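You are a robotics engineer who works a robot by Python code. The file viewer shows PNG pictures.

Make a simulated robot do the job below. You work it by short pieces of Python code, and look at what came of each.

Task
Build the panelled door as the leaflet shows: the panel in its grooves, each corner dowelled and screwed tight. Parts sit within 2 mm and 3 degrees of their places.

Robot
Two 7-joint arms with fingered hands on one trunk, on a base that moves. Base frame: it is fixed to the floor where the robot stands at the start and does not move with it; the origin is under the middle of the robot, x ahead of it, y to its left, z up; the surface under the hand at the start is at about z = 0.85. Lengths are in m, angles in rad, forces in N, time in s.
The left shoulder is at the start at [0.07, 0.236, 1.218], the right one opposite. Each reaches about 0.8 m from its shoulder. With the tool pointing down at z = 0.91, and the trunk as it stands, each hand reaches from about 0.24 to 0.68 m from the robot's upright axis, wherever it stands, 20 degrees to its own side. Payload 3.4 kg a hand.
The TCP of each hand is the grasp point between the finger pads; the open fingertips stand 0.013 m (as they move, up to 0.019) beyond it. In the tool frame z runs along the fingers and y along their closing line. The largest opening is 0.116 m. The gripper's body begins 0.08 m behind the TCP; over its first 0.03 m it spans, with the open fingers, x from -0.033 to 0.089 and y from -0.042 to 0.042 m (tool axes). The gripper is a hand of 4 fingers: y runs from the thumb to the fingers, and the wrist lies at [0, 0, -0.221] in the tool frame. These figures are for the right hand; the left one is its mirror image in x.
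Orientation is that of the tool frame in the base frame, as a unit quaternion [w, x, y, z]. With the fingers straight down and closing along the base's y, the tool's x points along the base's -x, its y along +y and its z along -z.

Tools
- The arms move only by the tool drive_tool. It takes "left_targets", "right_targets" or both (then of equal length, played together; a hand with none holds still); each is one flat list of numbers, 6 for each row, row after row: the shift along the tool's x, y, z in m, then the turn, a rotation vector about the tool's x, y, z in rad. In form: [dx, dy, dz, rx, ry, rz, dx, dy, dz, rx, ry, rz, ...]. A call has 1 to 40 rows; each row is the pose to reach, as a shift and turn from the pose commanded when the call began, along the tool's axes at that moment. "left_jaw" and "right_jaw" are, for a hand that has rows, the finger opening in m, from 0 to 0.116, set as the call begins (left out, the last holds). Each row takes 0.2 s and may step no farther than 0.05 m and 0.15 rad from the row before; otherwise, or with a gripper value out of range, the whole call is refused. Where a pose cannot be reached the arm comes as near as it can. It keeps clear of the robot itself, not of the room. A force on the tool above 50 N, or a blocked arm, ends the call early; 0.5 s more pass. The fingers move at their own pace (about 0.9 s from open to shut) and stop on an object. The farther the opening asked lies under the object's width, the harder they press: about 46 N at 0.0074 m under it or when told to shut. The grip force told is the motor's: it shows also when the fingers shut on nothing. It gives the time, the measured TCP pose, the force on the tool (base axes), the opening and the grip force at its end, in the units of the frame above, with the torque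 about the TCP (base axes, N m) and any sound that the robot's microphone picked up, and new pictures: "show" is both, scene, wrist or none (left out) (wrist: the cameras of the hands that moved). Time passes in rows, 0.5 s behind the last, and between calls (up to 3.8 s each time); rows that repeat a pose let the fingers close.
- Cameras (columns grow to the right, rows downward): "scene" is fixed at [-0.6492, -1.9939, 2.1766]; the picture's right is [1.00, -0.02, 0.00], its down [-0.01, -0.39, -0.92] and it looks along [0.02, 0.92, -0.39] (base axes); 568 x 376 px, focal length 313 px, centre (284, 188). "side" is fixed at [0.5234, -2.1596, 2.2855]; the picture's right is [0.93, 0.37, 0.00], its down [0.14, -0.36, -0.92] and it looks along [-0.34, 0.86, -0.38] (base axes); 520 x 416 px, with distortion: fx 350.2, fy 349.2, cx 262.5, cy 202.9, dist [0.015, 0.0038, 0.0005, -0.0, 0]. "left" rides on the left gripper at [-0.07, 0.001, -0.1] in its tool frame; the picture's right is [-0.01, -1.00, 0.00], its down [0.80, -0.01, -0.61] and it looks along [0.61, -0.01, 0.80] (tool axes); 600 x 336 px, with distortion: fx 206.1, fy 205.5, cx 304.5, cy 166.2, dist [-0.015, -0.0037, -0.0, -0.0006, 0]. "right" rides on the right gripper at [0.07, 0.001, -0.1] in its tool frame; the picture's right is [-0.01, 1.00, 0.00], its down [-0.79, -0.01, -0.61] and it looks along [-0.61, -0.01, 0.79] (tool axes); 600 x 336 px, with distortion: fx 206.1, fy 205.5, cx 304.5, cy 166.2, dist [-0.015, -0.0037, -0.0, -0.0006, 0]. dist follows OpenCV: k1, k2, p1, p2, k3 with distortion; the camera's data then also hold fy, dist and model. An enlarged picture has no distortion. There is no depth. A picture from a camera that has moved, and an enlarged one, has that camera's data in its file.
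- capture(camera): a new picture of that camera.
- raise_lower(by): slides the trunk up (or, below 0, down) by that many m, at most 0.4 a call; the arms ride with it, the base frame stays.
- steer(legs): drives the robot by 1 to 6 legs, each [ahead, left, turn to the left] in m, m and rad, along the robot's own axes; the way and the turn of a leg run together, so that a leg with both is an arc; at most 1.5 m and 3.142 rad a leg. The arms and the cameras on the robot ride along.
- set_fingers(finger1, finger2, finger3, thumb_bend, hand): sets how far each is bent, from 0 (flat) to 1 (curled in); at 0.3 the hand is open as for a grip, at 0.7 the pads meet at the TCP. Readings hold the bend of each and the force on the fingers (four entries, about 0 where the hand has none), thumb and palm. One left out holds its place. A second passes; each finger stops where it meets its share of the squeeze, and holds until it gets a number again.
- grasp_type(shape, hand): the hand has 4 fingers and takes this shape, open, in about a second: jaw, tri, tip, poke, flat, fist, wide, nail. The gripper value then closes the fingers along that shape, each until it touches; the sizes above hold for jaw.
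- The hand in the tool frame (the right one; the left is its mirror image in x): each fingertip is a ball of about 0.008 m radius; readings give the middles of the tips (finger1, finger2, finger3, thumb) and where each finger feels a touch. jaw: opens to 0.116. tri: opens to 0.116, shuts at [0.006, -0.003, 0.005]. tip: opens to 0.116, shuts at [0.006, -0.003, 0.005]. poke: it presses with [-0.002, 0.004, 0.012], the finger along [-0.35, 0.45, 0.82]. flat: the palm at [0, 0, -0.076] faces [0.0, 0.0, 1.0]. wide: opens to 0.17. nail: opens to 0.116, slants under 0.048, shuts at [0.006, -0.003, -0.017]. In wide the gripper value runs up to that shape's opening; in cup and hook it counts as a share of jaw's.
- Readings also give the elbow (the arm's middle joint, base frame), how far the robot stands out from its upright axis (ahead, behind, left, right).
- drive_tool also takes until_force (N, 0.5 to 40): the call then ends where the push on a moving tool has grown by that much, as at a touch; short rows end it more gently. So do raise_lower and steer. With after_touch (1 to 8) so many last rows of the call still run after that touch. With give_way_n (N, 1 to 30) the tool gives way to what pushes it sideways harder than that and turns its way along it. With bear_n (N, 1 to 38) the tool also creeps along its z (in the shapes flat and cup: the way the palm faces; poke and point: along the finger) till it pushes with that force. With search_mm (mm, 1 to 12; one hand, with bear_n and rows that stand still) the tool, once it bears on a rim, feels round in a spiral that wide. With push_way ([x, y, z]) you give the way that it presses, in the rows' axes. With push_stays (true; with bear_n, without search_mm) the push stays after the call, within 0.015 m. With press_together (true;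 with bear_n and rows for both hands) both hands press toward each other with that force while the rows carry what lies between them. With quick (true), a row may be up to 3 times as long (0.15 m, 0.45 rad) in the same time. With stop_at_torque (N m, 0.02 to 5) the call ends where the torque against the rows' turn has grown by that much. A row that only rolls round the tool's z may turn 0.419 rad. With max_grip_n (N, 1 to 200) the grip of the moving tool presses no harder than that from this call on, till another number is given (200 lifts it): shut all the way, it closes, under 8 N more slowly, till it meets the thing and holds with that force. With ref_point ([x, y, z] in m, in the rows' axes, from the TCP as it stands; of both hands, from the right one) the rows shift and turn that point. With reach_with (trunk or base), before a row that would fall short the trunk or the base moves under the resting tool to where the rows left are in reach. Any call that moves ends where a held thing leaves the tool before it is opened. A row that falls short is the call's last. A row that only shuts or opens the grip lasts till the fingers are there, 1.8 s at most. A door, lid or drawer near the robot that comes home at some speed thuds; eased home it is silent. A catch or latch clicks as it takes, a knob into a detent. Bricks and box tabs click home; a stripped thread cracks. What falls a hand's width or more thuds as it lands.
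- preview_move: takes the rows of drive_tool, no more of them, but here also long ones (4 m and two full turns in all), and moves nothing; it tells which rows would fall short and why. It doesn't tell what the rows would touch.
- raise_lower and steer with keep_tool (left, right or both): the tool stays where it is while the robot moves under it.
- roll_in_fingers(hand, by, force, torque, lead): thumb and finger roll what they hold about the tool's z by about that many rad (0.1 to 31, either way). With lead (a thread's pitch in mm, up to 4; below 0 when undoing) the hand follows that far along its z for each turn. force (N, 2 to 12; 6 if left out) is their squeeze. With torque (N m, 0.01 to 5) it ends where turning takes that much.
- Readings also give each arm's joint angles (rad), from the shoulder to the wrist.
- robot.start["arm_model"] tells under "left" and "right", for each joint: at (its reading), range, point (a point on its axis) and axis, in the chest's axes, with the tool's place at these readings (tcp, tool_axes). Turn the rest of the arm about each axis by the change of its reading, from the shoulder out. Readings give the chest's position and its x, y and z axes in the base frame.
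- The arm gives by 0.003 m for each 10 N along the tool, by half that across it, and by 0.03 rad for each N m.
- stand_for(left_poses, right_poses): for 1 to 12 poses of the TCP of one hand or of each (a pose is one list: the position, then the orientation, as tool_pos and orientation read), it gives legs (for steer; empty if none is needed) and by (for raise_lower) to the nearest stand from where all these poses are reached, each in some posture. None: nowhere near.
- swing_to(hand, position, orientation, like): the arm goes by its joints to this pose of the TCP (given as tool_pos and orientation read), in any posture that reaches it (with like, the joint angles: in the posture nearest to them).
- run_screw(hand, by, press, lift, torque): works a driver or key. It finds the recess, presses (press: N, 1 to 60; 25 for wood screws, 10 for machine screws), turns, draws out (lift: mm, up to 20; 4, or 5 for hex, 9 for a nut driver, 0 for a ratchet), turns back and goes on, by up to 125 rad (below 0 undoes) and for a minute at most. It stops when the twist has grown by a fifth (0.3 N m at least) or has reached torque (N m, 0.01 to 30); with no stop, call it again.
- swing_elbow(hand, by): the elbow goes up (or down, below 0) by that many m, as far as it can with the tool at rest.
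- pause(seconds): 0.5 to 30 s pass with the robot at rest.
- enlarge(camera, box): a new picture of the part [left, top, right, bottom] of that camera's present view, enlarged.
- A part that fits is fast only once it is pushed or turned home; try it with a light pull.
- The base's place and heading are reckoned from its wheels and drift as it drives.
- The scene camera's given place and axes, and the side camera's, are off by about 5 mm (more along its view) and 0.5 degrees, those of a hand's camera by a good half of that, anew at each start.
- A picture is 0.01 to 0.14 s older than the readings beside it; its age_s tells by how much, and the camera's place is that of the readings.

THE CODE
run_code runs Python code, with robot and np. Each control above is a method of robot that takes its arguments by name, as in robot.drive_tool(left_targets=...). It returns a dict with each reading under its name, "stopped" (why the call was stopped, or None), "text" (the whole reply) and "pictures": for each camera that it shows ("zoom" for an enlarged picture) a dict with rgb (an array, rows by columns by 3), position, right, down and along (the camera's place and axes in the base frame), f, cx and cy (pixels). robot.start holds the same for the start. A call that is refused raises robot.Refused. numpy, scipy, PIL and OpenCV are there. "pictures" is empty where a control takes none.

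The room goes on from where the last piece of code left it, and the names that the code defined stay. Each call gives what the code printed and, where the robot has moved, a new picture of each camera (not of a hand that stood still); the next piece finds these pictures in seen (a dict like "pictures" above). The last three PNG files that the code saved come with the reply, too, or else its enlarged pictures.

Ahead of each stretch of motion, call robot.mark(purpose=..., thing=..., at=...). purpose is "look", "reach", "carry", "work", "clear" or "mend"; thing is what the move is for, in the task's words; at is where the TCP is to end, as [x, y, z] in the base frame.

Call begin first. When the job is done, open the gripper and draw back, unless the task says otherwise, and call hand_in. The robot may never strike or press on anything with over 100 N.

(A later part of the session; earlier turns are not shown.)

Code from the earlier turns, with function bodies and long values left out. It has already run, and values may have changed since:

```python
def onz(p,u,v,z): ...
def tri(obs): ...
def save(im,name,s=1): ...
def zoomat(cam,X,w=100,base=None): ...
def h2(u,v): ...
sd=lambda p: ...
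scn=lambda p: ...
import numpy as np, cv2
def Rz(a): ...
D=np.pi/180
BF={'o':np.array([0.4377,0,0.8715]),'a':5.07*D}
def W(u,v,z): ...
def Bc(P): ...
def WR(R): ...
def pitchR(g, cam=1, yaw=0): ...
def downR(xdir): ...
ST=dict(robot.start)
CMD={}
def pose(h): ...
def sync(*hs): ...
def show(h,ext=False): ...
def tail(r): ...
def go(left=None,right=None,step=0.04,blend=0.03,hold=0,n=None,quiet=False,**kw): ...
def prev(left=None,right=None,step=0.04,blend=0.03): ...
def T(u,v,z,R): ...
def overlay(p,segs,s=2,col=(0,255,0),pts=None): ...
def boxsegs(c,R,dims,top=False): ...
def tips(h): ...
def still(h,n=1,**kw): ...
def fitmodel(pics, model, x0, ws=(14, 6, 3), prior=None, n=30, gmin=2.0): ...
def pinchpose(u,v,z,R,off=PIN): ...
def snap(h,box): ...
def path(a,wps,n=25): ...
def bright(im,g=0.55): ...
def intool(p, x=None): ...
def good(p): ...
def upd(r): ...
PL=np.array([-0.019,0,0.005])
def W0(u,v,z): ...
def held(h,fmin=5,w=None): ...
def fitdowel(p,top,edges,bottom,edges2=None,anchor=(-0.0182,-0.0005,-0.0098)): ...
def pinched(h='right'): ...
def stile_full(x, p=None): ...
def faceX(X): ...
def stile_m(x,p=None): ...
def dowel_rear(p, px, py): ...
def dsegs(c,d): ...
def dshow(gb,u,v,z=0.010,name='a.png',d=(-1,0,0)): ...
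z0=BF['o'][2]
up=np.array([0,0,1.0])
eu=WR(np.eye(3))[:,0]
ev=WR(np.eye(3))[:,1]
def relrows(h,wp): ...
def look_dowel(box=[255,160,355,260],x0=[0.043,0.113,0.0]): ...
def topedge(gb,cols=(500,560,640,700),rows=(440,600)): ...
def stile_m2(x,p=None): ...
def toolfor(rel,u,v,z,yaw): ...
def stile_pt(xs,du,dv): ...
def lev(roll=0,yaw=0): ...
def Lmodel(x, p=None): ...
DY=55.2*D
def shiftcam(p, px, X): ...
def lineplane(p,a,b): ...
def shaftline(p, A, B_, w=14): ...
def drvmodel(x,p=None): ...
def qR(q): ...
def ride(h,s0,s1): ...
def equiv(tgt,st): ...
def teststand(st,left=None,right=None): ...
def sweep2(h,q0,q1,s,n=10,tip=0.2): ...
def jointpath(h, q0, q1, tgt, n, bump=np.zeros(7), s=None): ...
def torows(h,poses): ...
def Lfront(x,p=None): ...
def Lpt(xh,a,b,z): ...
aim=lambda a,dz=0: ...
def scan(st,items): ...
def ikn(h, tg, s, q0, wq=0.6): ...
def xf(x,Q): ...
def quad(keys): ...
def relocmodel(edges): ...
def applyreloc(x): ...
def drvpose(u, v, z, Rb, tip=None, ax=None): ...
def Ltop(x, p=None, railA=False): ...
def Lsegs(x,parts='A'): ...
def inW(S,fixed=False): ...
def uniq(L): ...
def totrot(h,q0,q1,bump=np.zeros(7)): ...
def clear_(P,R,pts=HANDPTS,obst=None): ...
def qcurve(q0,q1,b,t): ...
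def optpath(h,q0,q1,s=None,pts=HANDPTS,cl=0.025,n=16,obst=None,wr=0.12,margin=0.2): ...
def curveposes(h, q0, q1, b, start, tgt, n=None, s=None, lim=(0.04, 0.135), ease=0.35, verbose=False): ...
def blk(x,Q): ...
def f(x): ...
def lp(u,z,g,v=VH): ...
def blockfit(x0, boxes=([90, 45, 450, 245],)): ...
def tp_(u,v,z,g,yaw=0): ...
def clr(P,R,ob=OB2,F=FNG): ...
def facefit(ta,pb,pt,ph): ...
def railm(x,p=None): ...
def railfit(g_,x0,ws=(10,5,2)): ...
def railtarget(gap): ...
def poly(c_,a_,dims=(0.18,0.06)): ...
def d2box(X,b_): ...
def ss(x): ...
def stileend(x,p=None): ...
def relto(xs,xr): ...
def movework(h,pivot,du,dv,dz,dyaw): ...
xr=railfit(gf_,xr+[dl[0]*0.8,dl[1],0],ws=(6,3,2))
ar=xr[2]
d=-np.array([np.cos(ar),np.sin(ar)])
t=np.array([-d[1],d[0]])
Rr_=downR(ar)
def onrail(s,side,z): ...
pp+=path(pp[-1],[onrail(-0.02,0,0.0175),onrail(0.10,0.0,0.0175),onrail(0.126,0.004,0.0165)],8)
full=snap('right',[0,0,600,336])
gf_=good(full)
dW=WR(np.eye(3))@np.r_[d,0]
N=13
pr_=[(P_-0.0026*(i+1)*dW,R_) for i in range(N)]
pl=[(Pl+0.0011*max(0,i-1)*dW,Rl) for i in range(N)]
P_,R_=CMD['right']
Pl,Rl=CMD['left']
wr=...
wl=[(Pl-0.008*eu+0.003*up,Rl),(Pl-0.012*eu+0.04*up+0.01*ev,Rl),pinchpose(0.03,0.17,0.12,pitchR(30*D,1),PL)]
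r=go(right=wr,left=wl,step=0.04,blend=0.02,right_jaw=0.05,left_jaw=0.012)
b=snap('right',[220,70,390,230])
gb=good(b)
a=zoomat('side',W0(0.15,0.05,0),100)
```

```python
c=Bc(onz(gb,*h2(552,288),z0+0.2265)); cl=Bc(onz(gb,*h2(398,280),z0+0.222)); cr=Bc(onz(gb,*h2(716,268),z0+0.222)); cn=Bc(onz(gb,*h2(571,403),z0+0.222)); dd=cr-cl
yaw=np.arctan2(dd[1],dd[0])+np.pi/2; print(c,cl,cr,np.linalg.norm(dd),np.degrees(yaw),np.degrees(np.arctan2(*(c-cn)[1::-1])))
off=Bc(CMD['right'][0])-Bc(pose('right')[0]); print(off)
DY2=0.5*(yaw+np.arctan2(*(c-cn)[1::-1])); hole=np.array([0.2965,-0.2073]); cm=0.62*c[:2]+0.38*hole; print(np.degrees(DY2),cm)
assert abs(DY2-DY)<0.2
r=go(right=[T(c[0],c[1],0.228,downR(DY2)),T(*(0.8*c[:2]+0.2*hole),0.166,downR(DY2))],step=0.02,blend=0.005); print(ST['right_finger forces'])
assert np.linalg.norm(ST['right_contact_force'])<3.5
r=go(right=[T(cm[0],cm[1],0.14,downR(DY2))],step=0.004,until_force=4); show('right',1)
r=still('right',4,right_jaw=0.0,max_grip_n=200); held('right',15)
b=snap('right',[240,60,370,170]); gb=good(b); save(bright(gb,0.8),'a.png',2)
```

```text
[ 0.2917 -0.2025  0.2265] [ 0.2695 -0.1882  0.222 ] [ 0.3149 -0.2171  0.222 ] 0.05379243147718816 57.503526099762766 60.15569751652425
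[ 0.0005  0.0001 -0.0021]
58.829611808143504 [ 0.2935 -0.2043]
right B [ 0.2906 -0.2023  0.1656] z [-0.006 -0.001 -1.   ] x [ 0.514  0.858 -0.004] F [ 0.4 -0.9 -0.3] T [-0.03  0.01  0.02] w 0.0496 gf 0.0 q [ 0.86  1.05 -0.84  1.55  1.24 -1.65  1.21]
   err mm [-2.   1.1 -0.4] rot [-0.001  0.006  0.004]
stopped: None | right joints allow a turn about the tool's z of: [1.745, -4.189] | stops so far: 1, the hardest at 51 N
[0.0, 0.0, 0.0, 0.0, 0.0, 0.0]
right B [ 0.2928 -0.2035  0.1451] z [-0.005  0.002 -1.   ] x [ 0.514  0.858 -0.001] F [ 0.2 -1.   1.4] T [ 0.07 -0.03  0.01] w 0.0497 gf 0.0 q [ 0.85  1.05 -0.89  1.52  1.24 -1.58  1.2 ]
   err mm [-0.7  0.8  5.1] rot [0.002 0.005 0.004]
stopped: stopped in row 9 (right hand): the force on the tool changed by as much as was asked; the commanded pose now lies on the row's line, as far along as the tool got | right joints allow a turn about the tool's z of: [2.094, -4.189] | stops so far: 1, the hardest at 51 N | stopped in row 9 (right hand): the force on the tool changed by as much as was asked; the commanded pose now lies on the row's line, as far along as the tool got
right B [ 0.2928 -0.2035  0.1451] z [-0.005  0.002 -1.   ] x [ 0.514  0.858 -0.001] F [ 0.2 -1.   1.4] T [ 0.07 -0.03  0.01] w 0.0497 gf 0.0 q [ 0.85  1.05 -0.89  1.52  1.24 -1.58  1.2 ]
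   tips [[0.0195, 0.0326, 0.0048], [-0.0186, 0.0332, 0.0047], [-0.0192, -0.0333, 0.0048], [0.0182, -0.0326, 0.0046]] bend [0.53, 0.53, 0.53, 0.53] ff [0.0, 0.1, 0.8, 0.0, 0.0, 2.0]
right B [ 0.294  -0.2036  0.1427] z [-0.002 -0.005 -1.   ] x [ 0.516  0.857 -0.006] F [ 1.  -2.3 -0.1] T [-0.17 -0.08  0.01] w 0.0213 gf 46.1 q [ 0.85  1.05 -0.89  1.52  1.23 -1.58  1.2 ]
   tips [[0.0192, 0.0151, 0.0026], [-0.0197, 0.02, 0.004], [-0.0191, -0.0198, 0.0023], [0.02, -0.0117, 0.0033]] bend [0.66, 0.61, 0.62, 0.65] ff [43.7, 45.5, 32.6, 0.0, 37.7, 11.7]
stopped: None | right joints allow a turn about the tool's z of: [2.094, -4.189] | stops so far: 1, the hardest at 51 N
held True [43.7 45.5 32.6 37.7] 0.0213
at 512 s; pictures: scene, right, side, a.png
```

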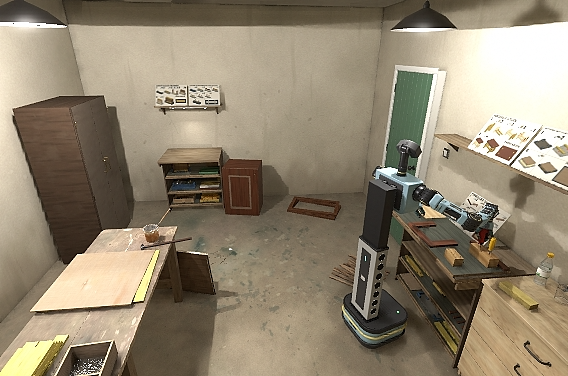

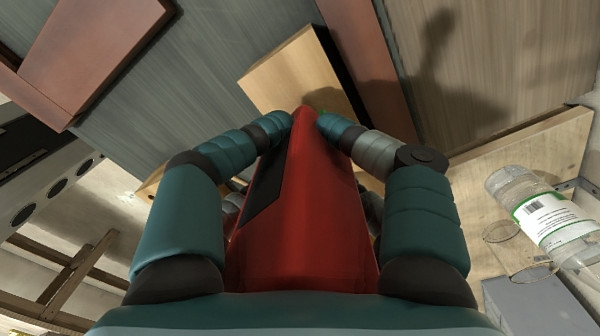

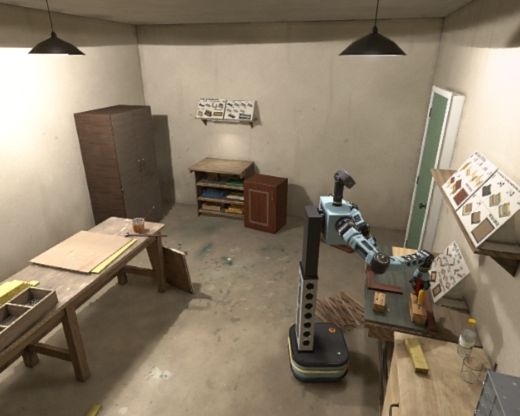

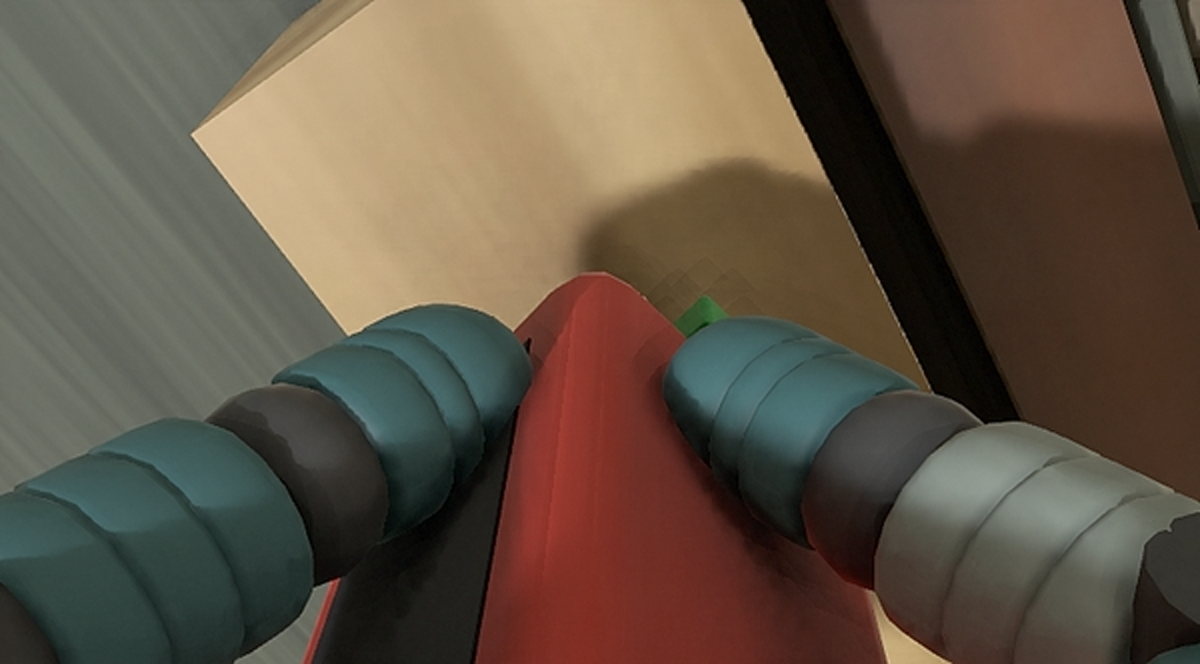

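```python
sync('right'); P,R=CMD['right']
wp=[(P+0.088*up,R),T(0.066,-0.294,0.235,downR(DY2))]
r=prev(right=wp,step=0.025,blend=0.012)
assert 'every row is in reach' in r['text']
robot.mark(purpose='carry',thing='driver to the second screw',at=list(W(0.066,-0.294,0.235)))
r=go(right=wp,step=0.025,blend=0.012)
show('right',1); held('right',15)
b=snap('right',[280,62,340,102]); gb=good(b); save(bright(gb,0.9),'a.png',2)
zs=sd(zoomat('side',W0(0.068,-0.294,0.10),32)); save(zs,'b.png',2)
zc=scn(zoomat('scene',W0(0.068,-0.294,0.10),40)); save(zc,'c.png',2)
```

```text
every row is in reach | right fingertips at the last pose, as now bent (base frame): [[0.551, -0.271, 1.105], [0.54, -0.308, 1.104], [0.503, -0.291, 1.106], [0.527, -0.259, 1.105]]
right B [ 0.0639 -0.2953  0.2368] z [ 0.001  0.003 -1.   ] x [0.514 0.858 0.003] F [ 0.8  0.8 -2.8] T [ 0.03 -0.    0.03] w 0.0216 gf 46.0 q [ 0.81  2.23 -1.03  2.49  1.77 -1.16  1.19]
   err mm [-2.1 -1.3  1.8] rot [ 0.003 -0.001  0.004]
stopped: None | right joints allow a turn about the tool's z of: [1.92, -4.189] | stops so far: 1, the hardest at 51 N
right B [ 0.0639 -0.2953  0.2368] z [ 0.001  0.003 -1.   ] x [0.514 0.858 0.003] F [ 0.8  0.8 -2.8] T [ 0.03 -0.    0.03] w 0.0216 gf 46.0 q [ 0.81  2.23 -1.03  2.49  1.77 -1.16  1.19]
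   tips [[0.0188, 0.014, 0.0027], [-0.0184, 0.0202, 0.0043], [-0.0191, -0.0198, 0.0023], [0.0195, -0.0118, 0.0026]] bend [0.67, 0.62, 0.62, 0.65] ff [51.1, 54.3, 45.7, 0.0, 54.3, 8.7]
held True [51.1 54.3 45.7 54.3] 0.0216
at 516 s; pictures: scene, right, side, a.png, b.png, c.png
```

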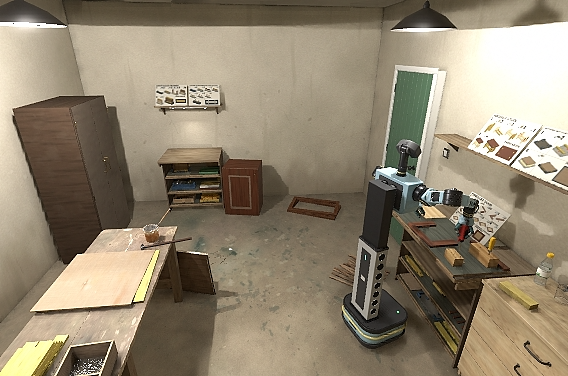

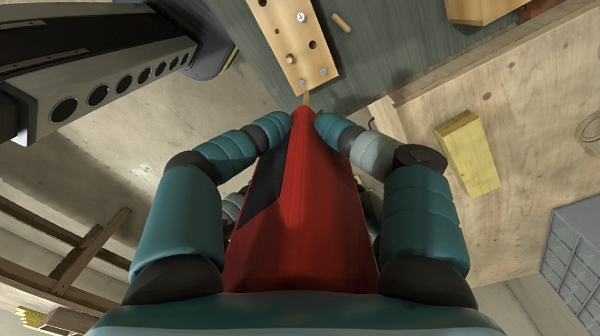

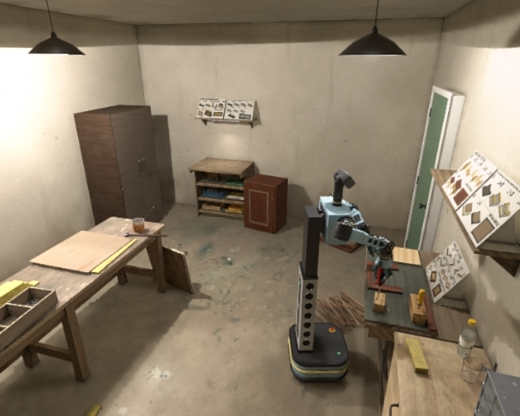

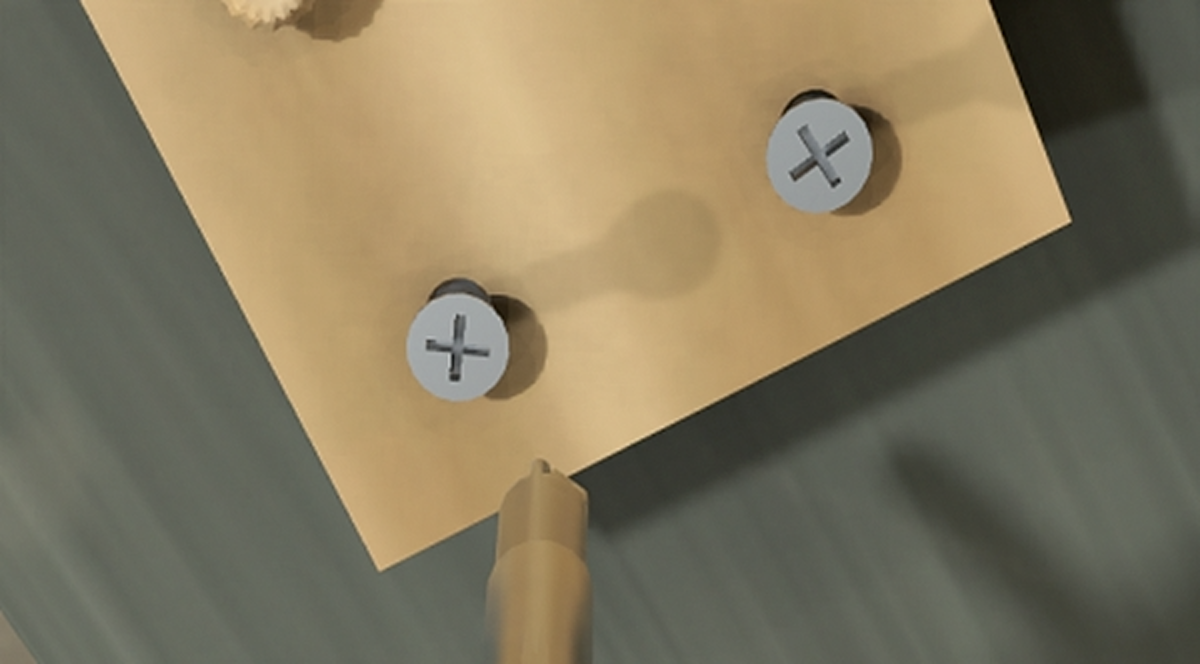

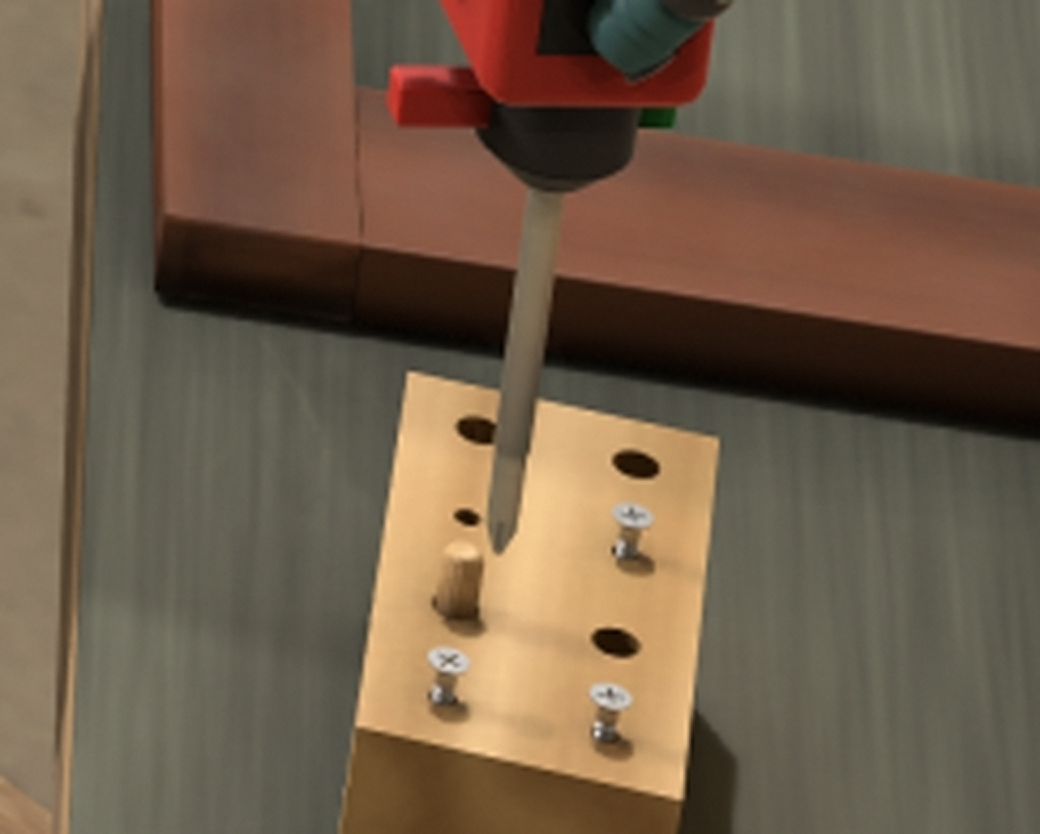

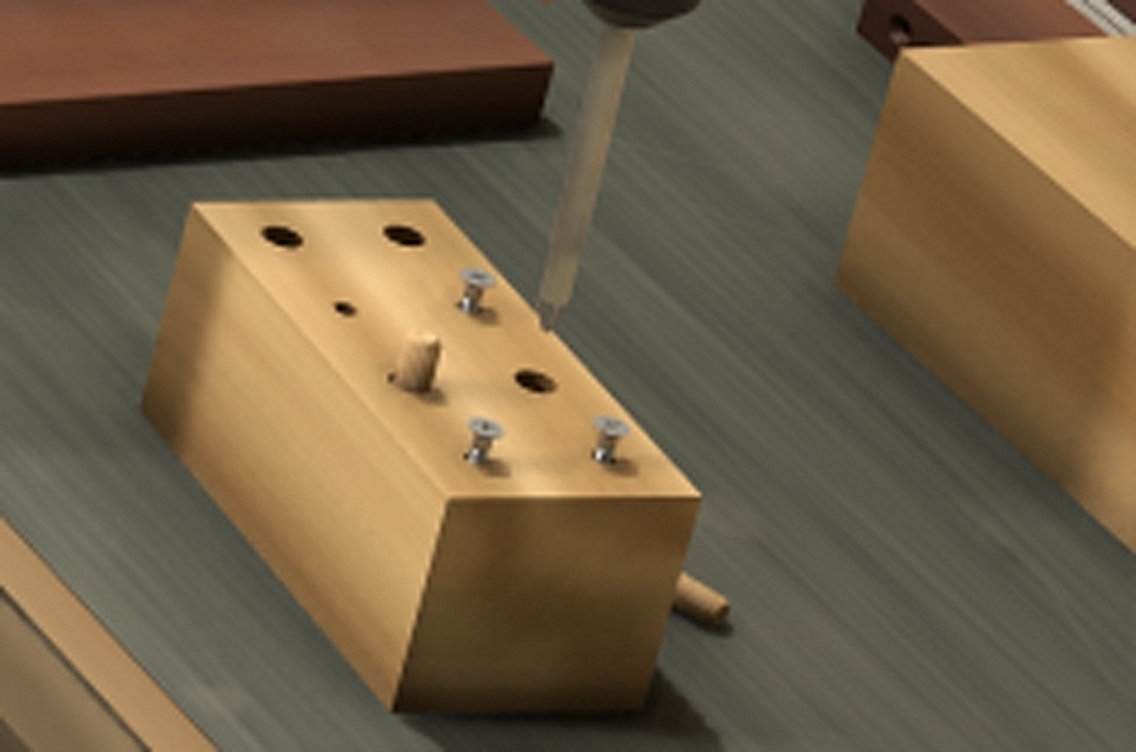

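```python
S=onz(gb,*h2(458,347),z0+0.070); print('screw',Bc(S), 'far right',Bc(onz(gb,*h2(819,156),z0+0.070)))
zs2=shiftcam(zs,h2(448,659),S); zc2=shiftcam(zc,h2(484,427),S)
Xt,e=tri([(gb,*h2(541,462)),(zs2,*h2(499,553)),(zc2,*h2(546,332))]); print('tip',Bc(Xt),e)
P,R=pose('right'); TIP=R.T@(Xt-P); print('tip in tool',TIP)
n1,o1=lineplane(zs2,*shaftline(zs,(541,210),(508,480),w=16)); n2,o2=lineplane(zc2,*shaftline(zc,(616,45),(560,280),w=16))
n3,o3=lineplane(gb,h2(542,500),h2(539,660))
for N in ([n1,n2],[n1,n3],[n1,n2,n3]):
    d=np.linalg.svd(np.array(N))[2][-1]; d=d*np.sign(-d[2]); print('bench',(d@Rz(BF['a'])).round(3),'tool',(R.T@d).round(3))
```

```text
screw [ 0.0608 -0.2949  0.07  ] far right [ 0.0906 -0.2972  0.07  ]
tip [ 0.0667 -0.2983  0.0986] [np.float64(0.0006419677670452664), np.float64(0.00011614061647040171), np.float64(0.0005373803857081415)]
tip in tool [-0.0015  0.004   0.1382]
bench [-0.146 -0.185 -0.972] tool [-0.237 -0.03   0.971]
bench [-0.161 -0.277 -0.947] tool [-0.323  0.005  0.947]
bench [-0.144 -0.208 -0.967] tool [-0.255 -0.016  0.967]
at 516 s; pictures: none, as the robot has not moved
```

```python
n1,o1=lineplane(zs2,h2(543,195),h2(499,553)); n2,o2=lineplane(zc2,h2(619,33),h2(546,332))
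n3,o3=lineplane(gb,h2(541,462),h2(539,660))
for N in ([n1,n2],[n1,n3],[n2,n3],[n1,n2,n3]):
    d=np.linalg.svd(np.array(N))[2][-1]; d=d*np.sign(-d[2]); print('bench',(d@Rz(BF['a'])).round(3),'tool',(R.T@d).round(3))
pt=intool(snap('right',[220,60,390,300]))
save(overlay(pt,drvmodel([0,0,0,0,0]),2,pts=[TIP]),'a.png')
save(overlay(zs2,[(Xt,Xt+0.06*up)],2),'b.png')
save(overlay(zc2,[(Xt,Xt+0.06*up)],2),'c.png')
```

```text
bench [ 0.024  0.006 -1.   ] tool [0.015 0.018 1.   ]
bench [ 0.025  0.026 -0.999] tool [0.033 0.009 0.999]
bench [-0.015 -0.04  -0.999] tool [-0.044  0.008  0.999]
bench [ 0.023  0.011 -1.   ] tool [0.019 0.014 1.   ]
at 516 s; pictures: a.png, b.png, c.png
```

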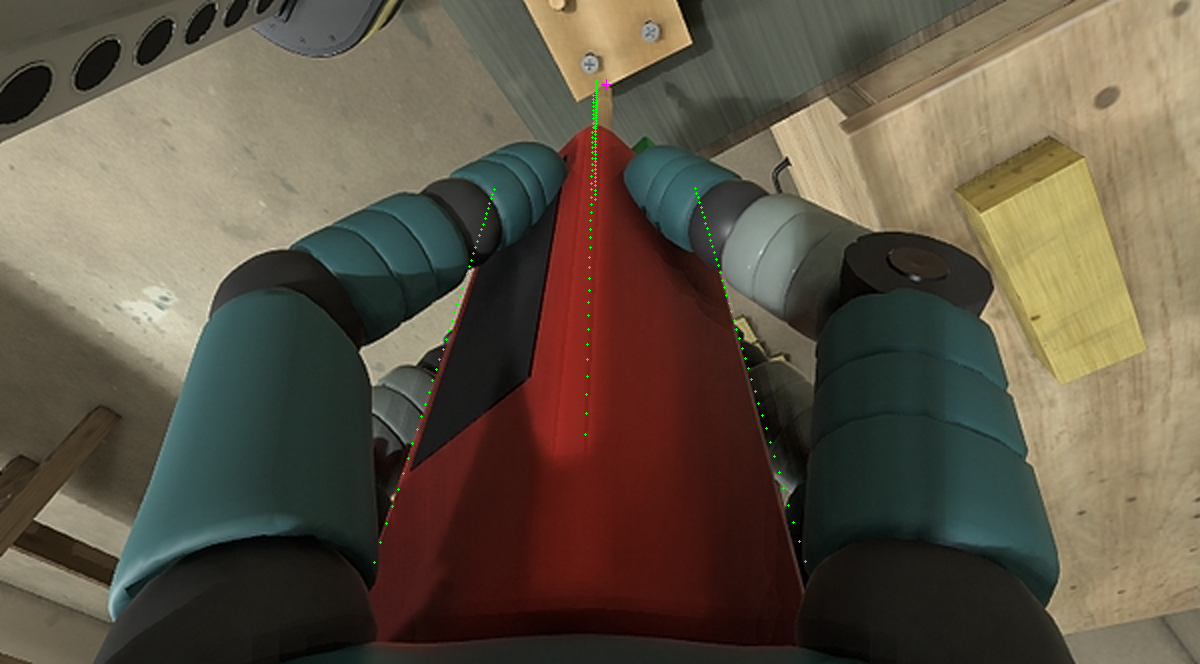

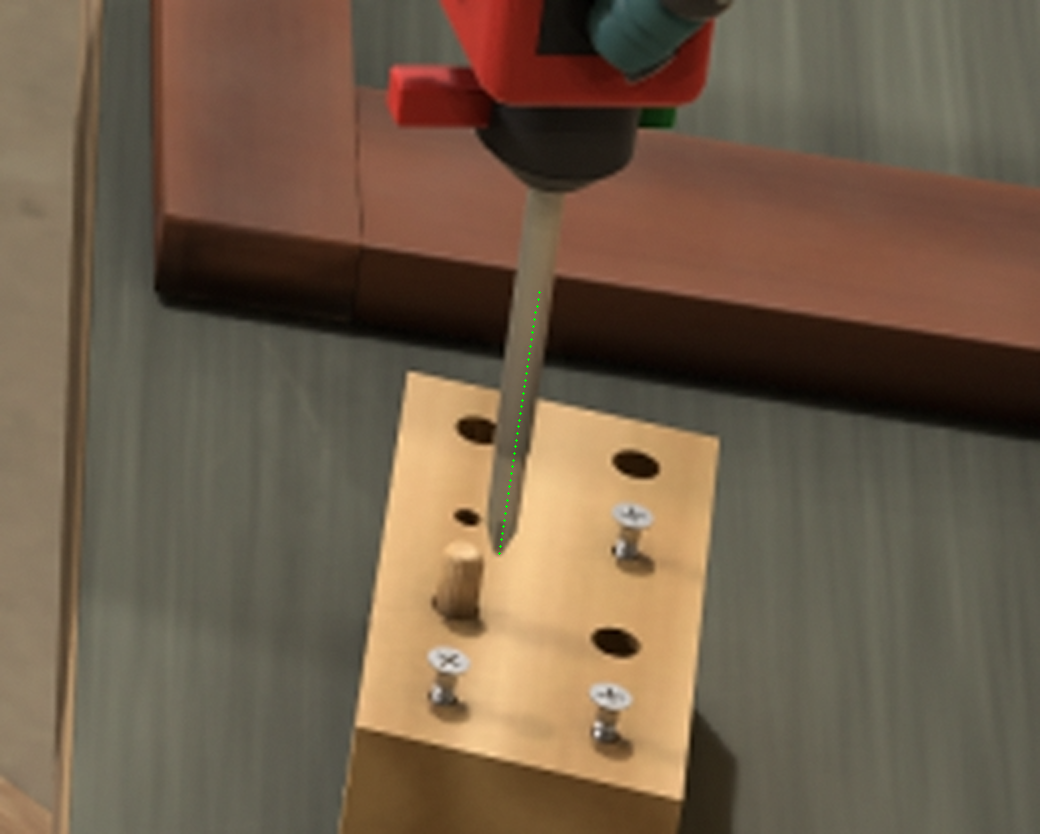

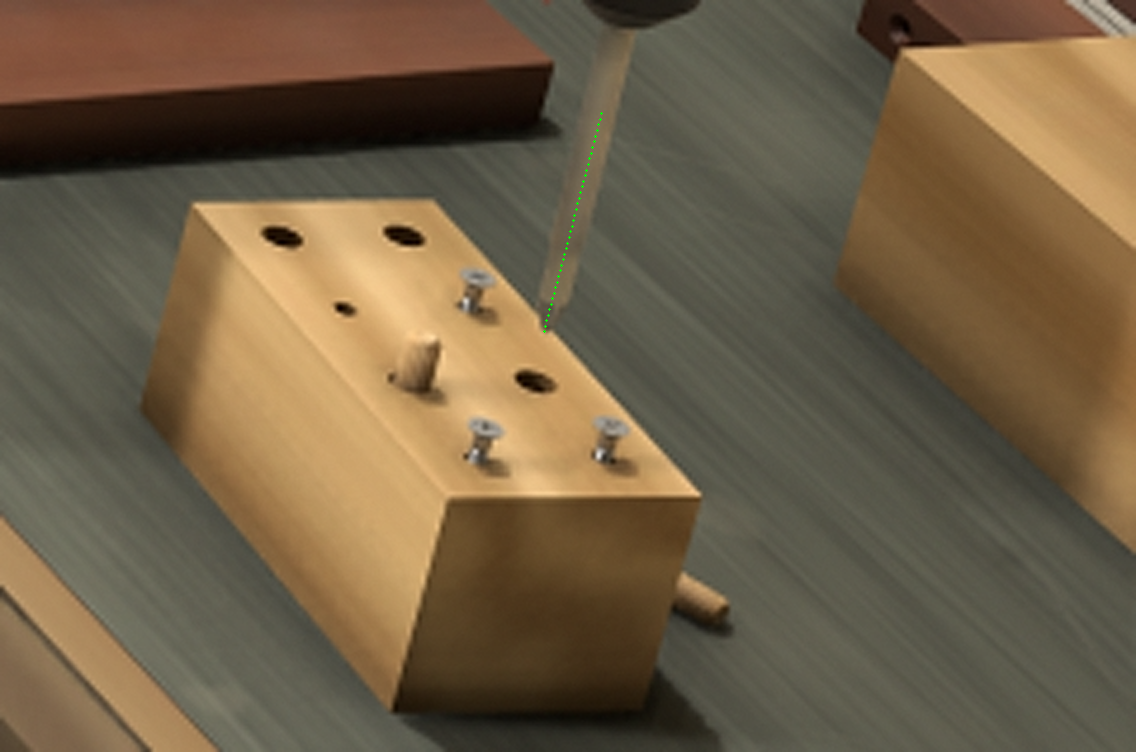

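```python
DAX=np.array([0.015,0.018,1.0]); DAX/=np.linalg.norm(DAX)
sync('right'); P,R=pose('right'); dlt=S+0.0045*up-(P+R@TIP); dB=dlt@Rz(BF['a']); print(dB)
robot.mark(purpose='reach',thing='second screw',at=list(P+dlt))
r=upd(robot.drive_tool(right_targets=relrows('right',[(dB[0]*.7,dB[1]*.7,dB[2]*.5),tuple(dB),tuple(dB)]))); sync('right'); show('right',1)
P,R=pose('right'); print('tip - screw',((P+R@TIP-S)@Rz(BF['a'])*1000).round(1))
b=snap('right',[285,70,335,100]); gb=good(b); save(overlay(gb,[],2,pts=[P+R@TIP,S]),'a.png')
zs=sd(zoomat('side',W0(0.064,-0.294,0.08),16)); save(zs,'b.png',2)
zc=scn(zoomat('scene',W0(0.064,-0.294,0.08),20)); save(zc,'c.png',2)
```

```text
[-0.0059  0.0034 -0.0241]
right B [ 0.058  -0.2917  0.2146] z [-0.002  0.004 -1.   ] x [0.514 0.858 0.002] F [-0.8  0.1 -2.6] T [ 0.03 -0.01 -0.02] w 0.0213 gf 46.6 q [ 0.76  2.21 -1.09  2.5   1.68 -1.09  1.24]
   tips [[0.0188, 0.014, 0.0027], [-0.0184, 0.0202, 0.0043], [-0.0189, -0.0195, 0.0032], [0.0195, -0.0118, 0.0026]] bend [0.67, 0.62, 0.62, 0.65] ff [51.1, 54.6, 45.0, 0.0, 54.6, 8.3]
tip - screw [-0.5  0.3  6.4]
at 517 s; pictures: scene, right, side, a.png, b.png, c.png
```

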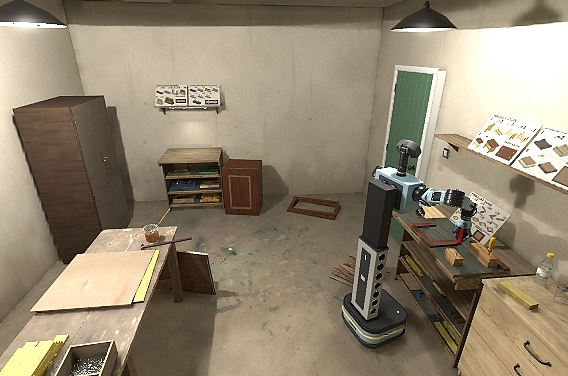

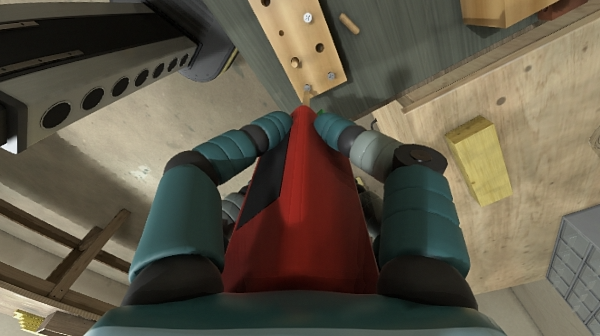

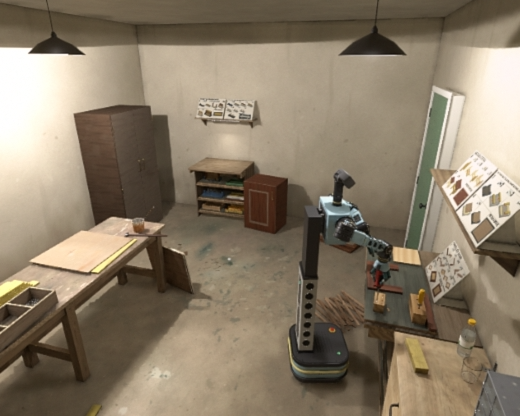

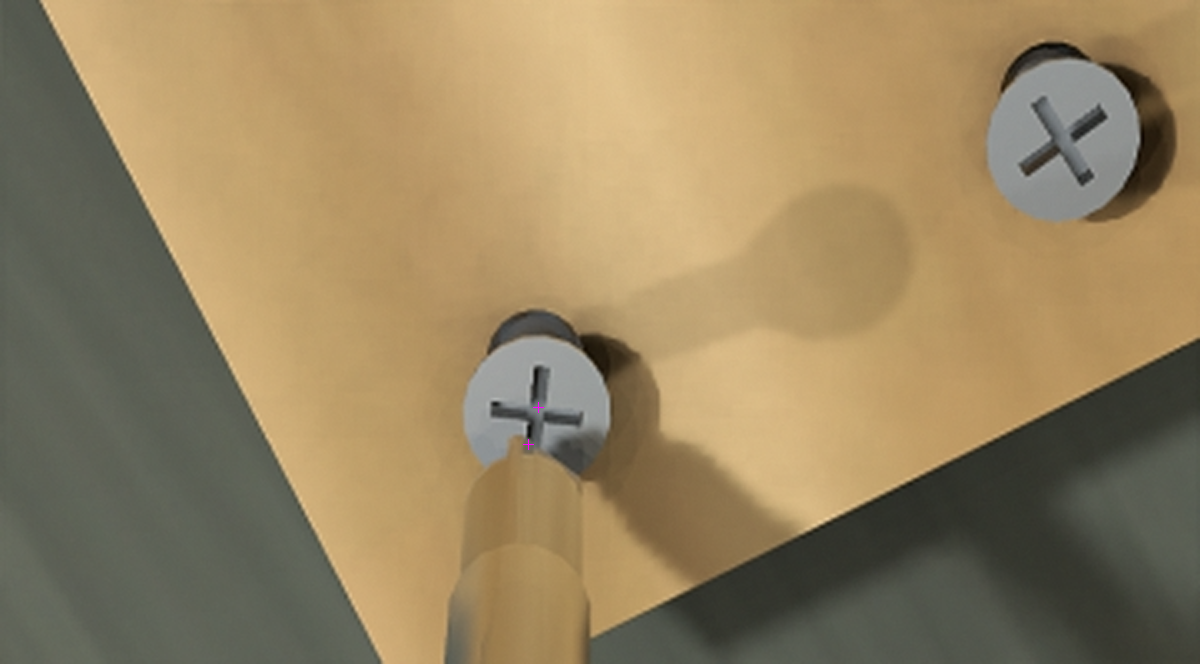

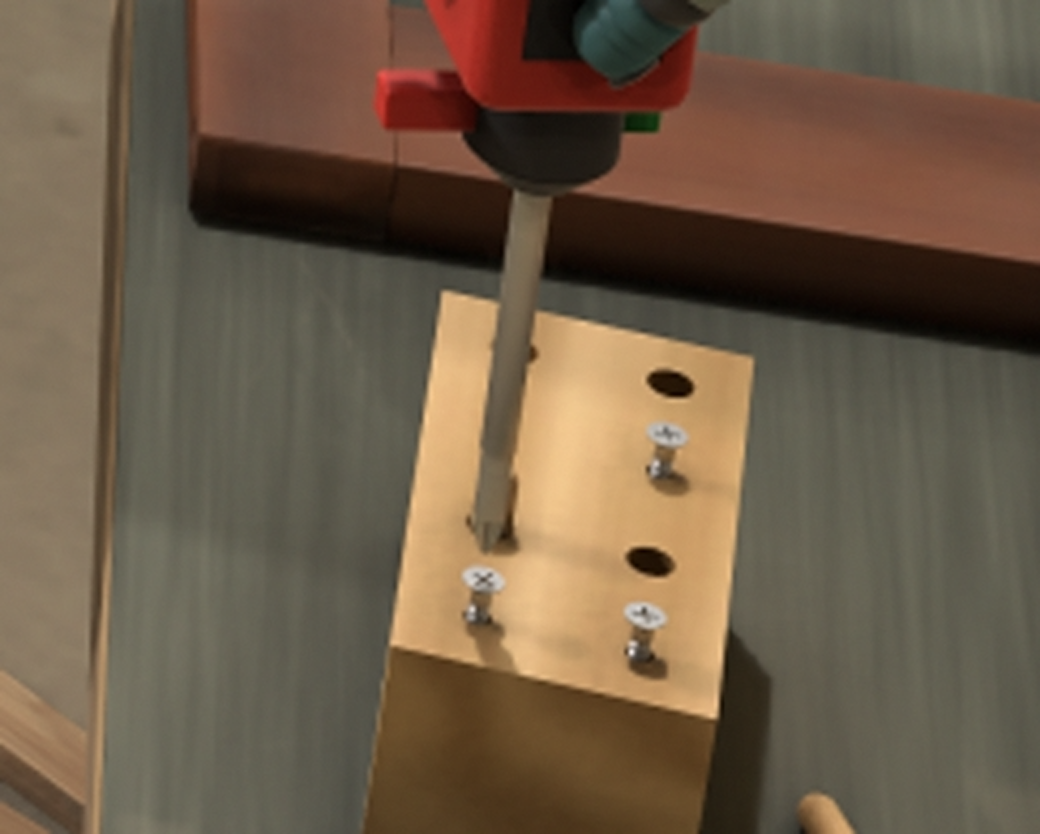

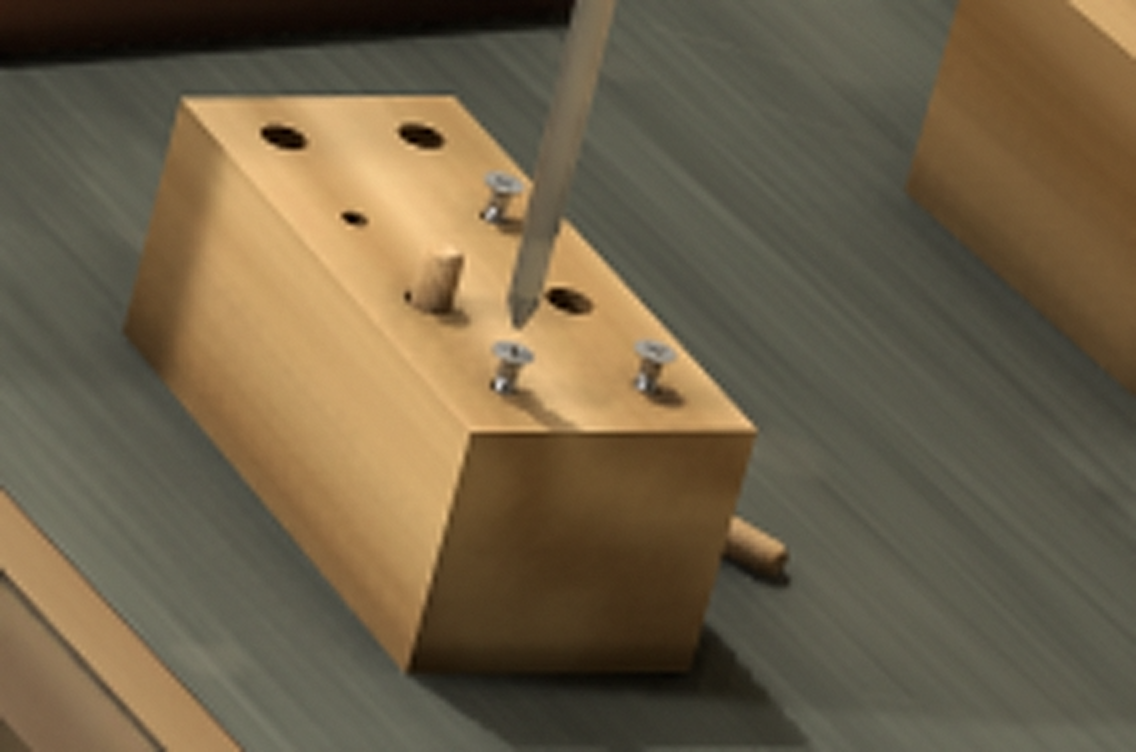

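```python
robot.mark(purpose='work',thing='pick up the second screw on the bit',at=list(pose('right')[0]+0.012*up))
r=upd(robot.run_screw(hand='right',by=6.3,press=6,lift=20)); sync('right'); show('right',1); print(tail(r))
P,R=pose('right'); print('tip - screw',((P+R@TIP-S)@Rz(BF['a'])*1000).round(1))
b=snap('right',[285,62,335,100]); gb=good(b); save(overlay(gb,[],2,pts=[P+R@TIP,S]),'a.png')
zs=sd(zoomat('side',W0(0.064,-0.294,0.08),20)); save(zs,'b.png',2)
zc=scn(zoomat('scene',W0(0.064,-0.294,0.08),24)); save(zc,'c.png',2)
```

```text
right B [ 0.0586 -0.2927  0.224 ] z [ 0.011  0.009 -1.   ] x [ 0.993 -0.116  0.01 ] F [-0.3 -0.3 -4.3] T [-0.08 -0.04  0.01] w 0.0212 gf 46.3 q [ 0.72  2.27 -1.03  2.51  1.75 -1.05  2.34]
   tips [[0.0188, 0.014, 0.0027], [-0.0186, 0.0193, 0.0039], [-0.0187, -0.0198, 0.0018], [0.0213, -0.0106, 0.003]] bend [0.67, 0.62, 0.62, 0.65] ff [54.2, 56.8, 48.1, 0.0, 52.0, 7.1]
stops so far: 1, the hardest at 51 N | turned: 0.0
tip - screw [-2.7 -0.4 15.8]
at 559 s; pictures: scene, right, side, a.png, b.png, c.png
```

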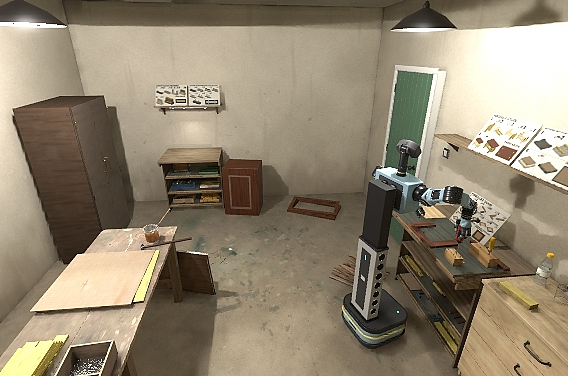

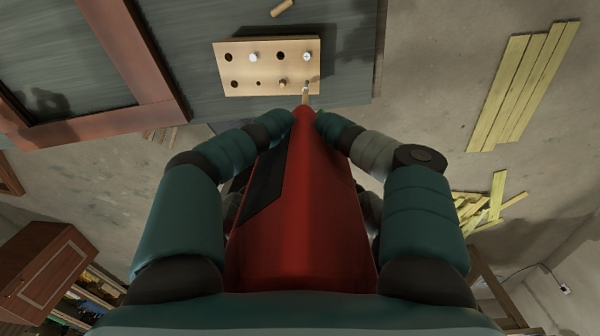

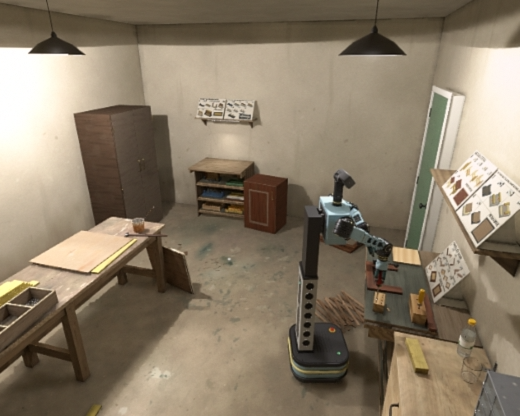

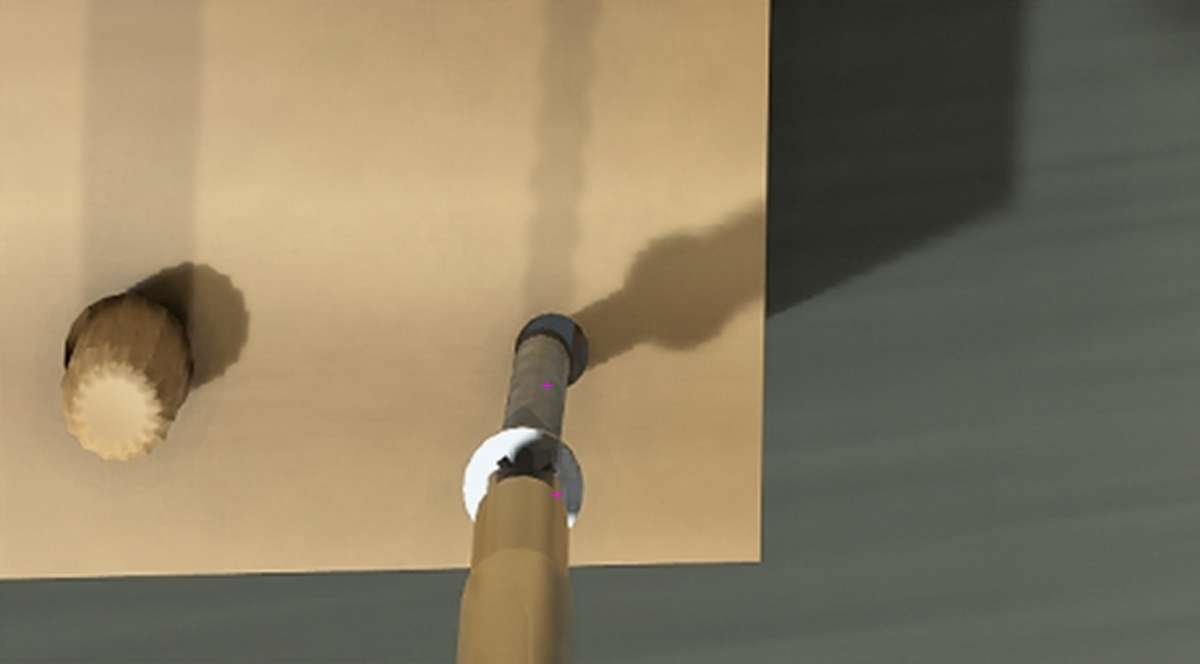

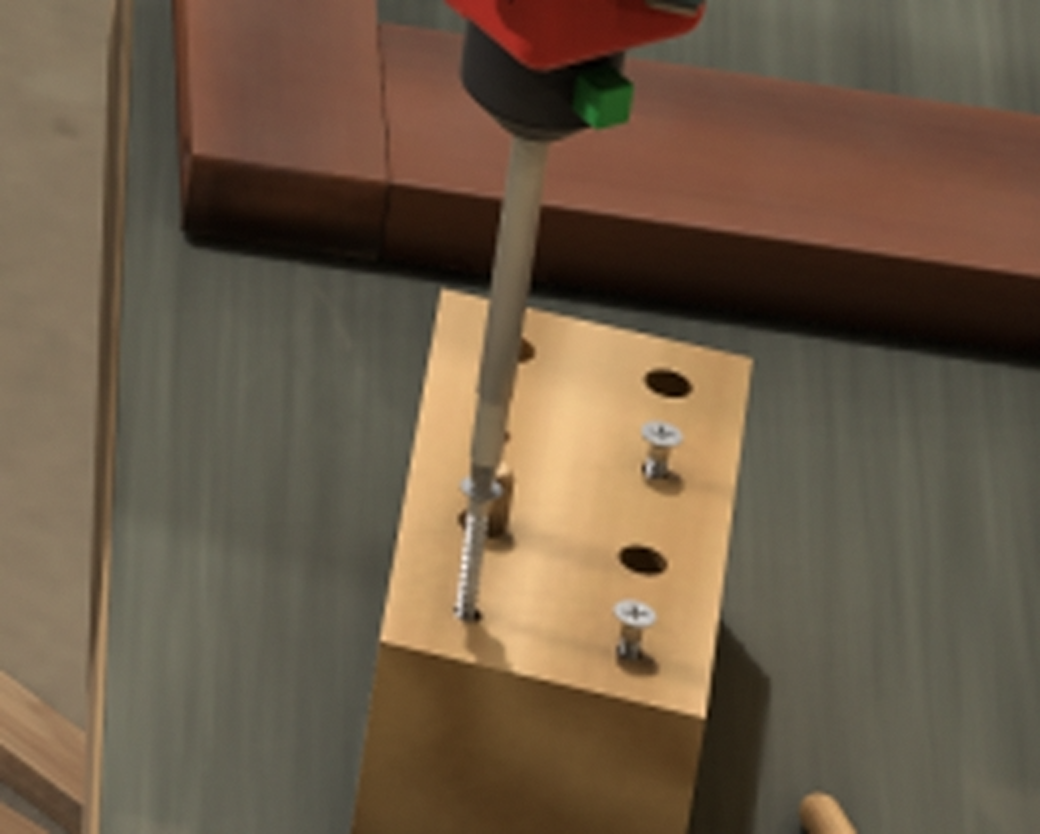

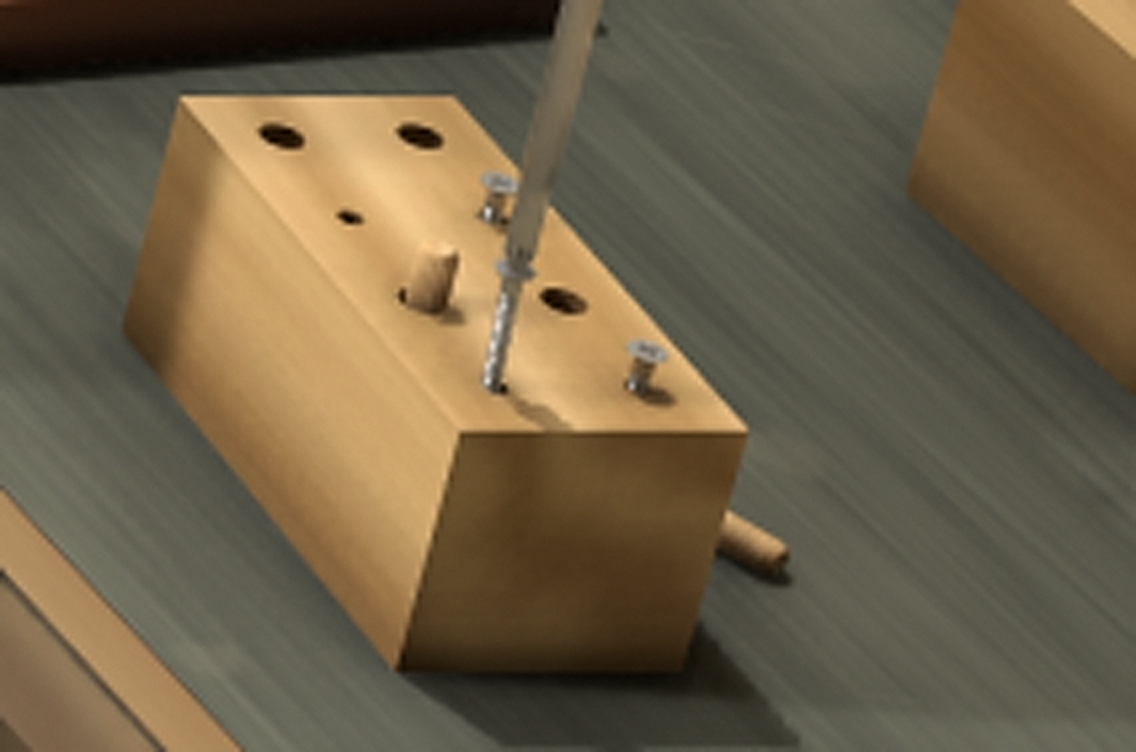

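```python
def Usegs(x):
    R_=Rz(x[2]); c_=np.array([x[0],x[1],x[3] if len(x)>3 else 0]); f=lambda a,b,z: c_+R_@np.array([a,b,z])
    return [(f(0,0.0145,0.02),f(0,-0.3255,0.02)),(f(0.04,-0.05,0.02),f(0.04,-0.26,0.02)),(f(0,0.0145,0.02),f(0.22,0.0145,0.02)),(f(0.045,-0.0455,0.02),f(0.22,-0.0455,0.02)),(f(0.22,0.0145,0.02),f(0.22,-0.0455,0.02)),
            (f(0,-0.3255,0.02),f(0.22,-0.3255,0.02)),(f(0.045,-0.2655,0.02),f(0.22,-0.2655,0.02)),(f(0.22,-0.3255,0.02),f(0.22,-0.2655,0.02))]
zs=sd(zoomat('side',W0(0.11,0.08,0.02),70)); zc=scn(zoomat('scene',W0(0.11,0.08,0.02),80))
xu0=np.array([0.001,0.24,0.045])
xu=fitmodel([zs,zc],lambda x,p=None: inW(Usegs(x),True),xu0,ws=(30,16,8,4))
save(overlay(zs,inW(Usegs(xu),True),2),'a.png'); save(overlay(zc,inW(Usegs(xu),True),2),'b.png'); show('left',1); print(ST['chest position'],ST['robot x, y, heading'])
save(good(snap('left',[0,0,600,336])),'c.png',2)
```

```text
fit [-0.0024  0.2316  0.0392] n 409 inl 246 med 0.61
left B [0.0457 0.17   0.135 ] z [ 0.503  0.    -0.864] x [ 0.864 -0.011  0.503] F [-0.1  0.6 -0.1] T [-0.02 -0.02  0.01] w 0.0122 gf 0.2 q [ 0.99  0.69 -1.59  2.33  0.46 -1.47 -0.23]
   tips [[-0.0189, 0.0129, 0.0055], [0.0193, 0.0139, 0.0036], [0.0184, -0.0141, 0.004], [-0.0185, -0.0124, 0.0037]] bend [0.66, 0.66, 0.66, 0.66] ff [0.0, 0.0, 0.0, 0.1, 0.1, 0.0]
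[0.143, -0.0158, 1.3337] [0.1395, -0.0182, 0.414]
at 559 s; pictures: a.png, b.png, c.png
```

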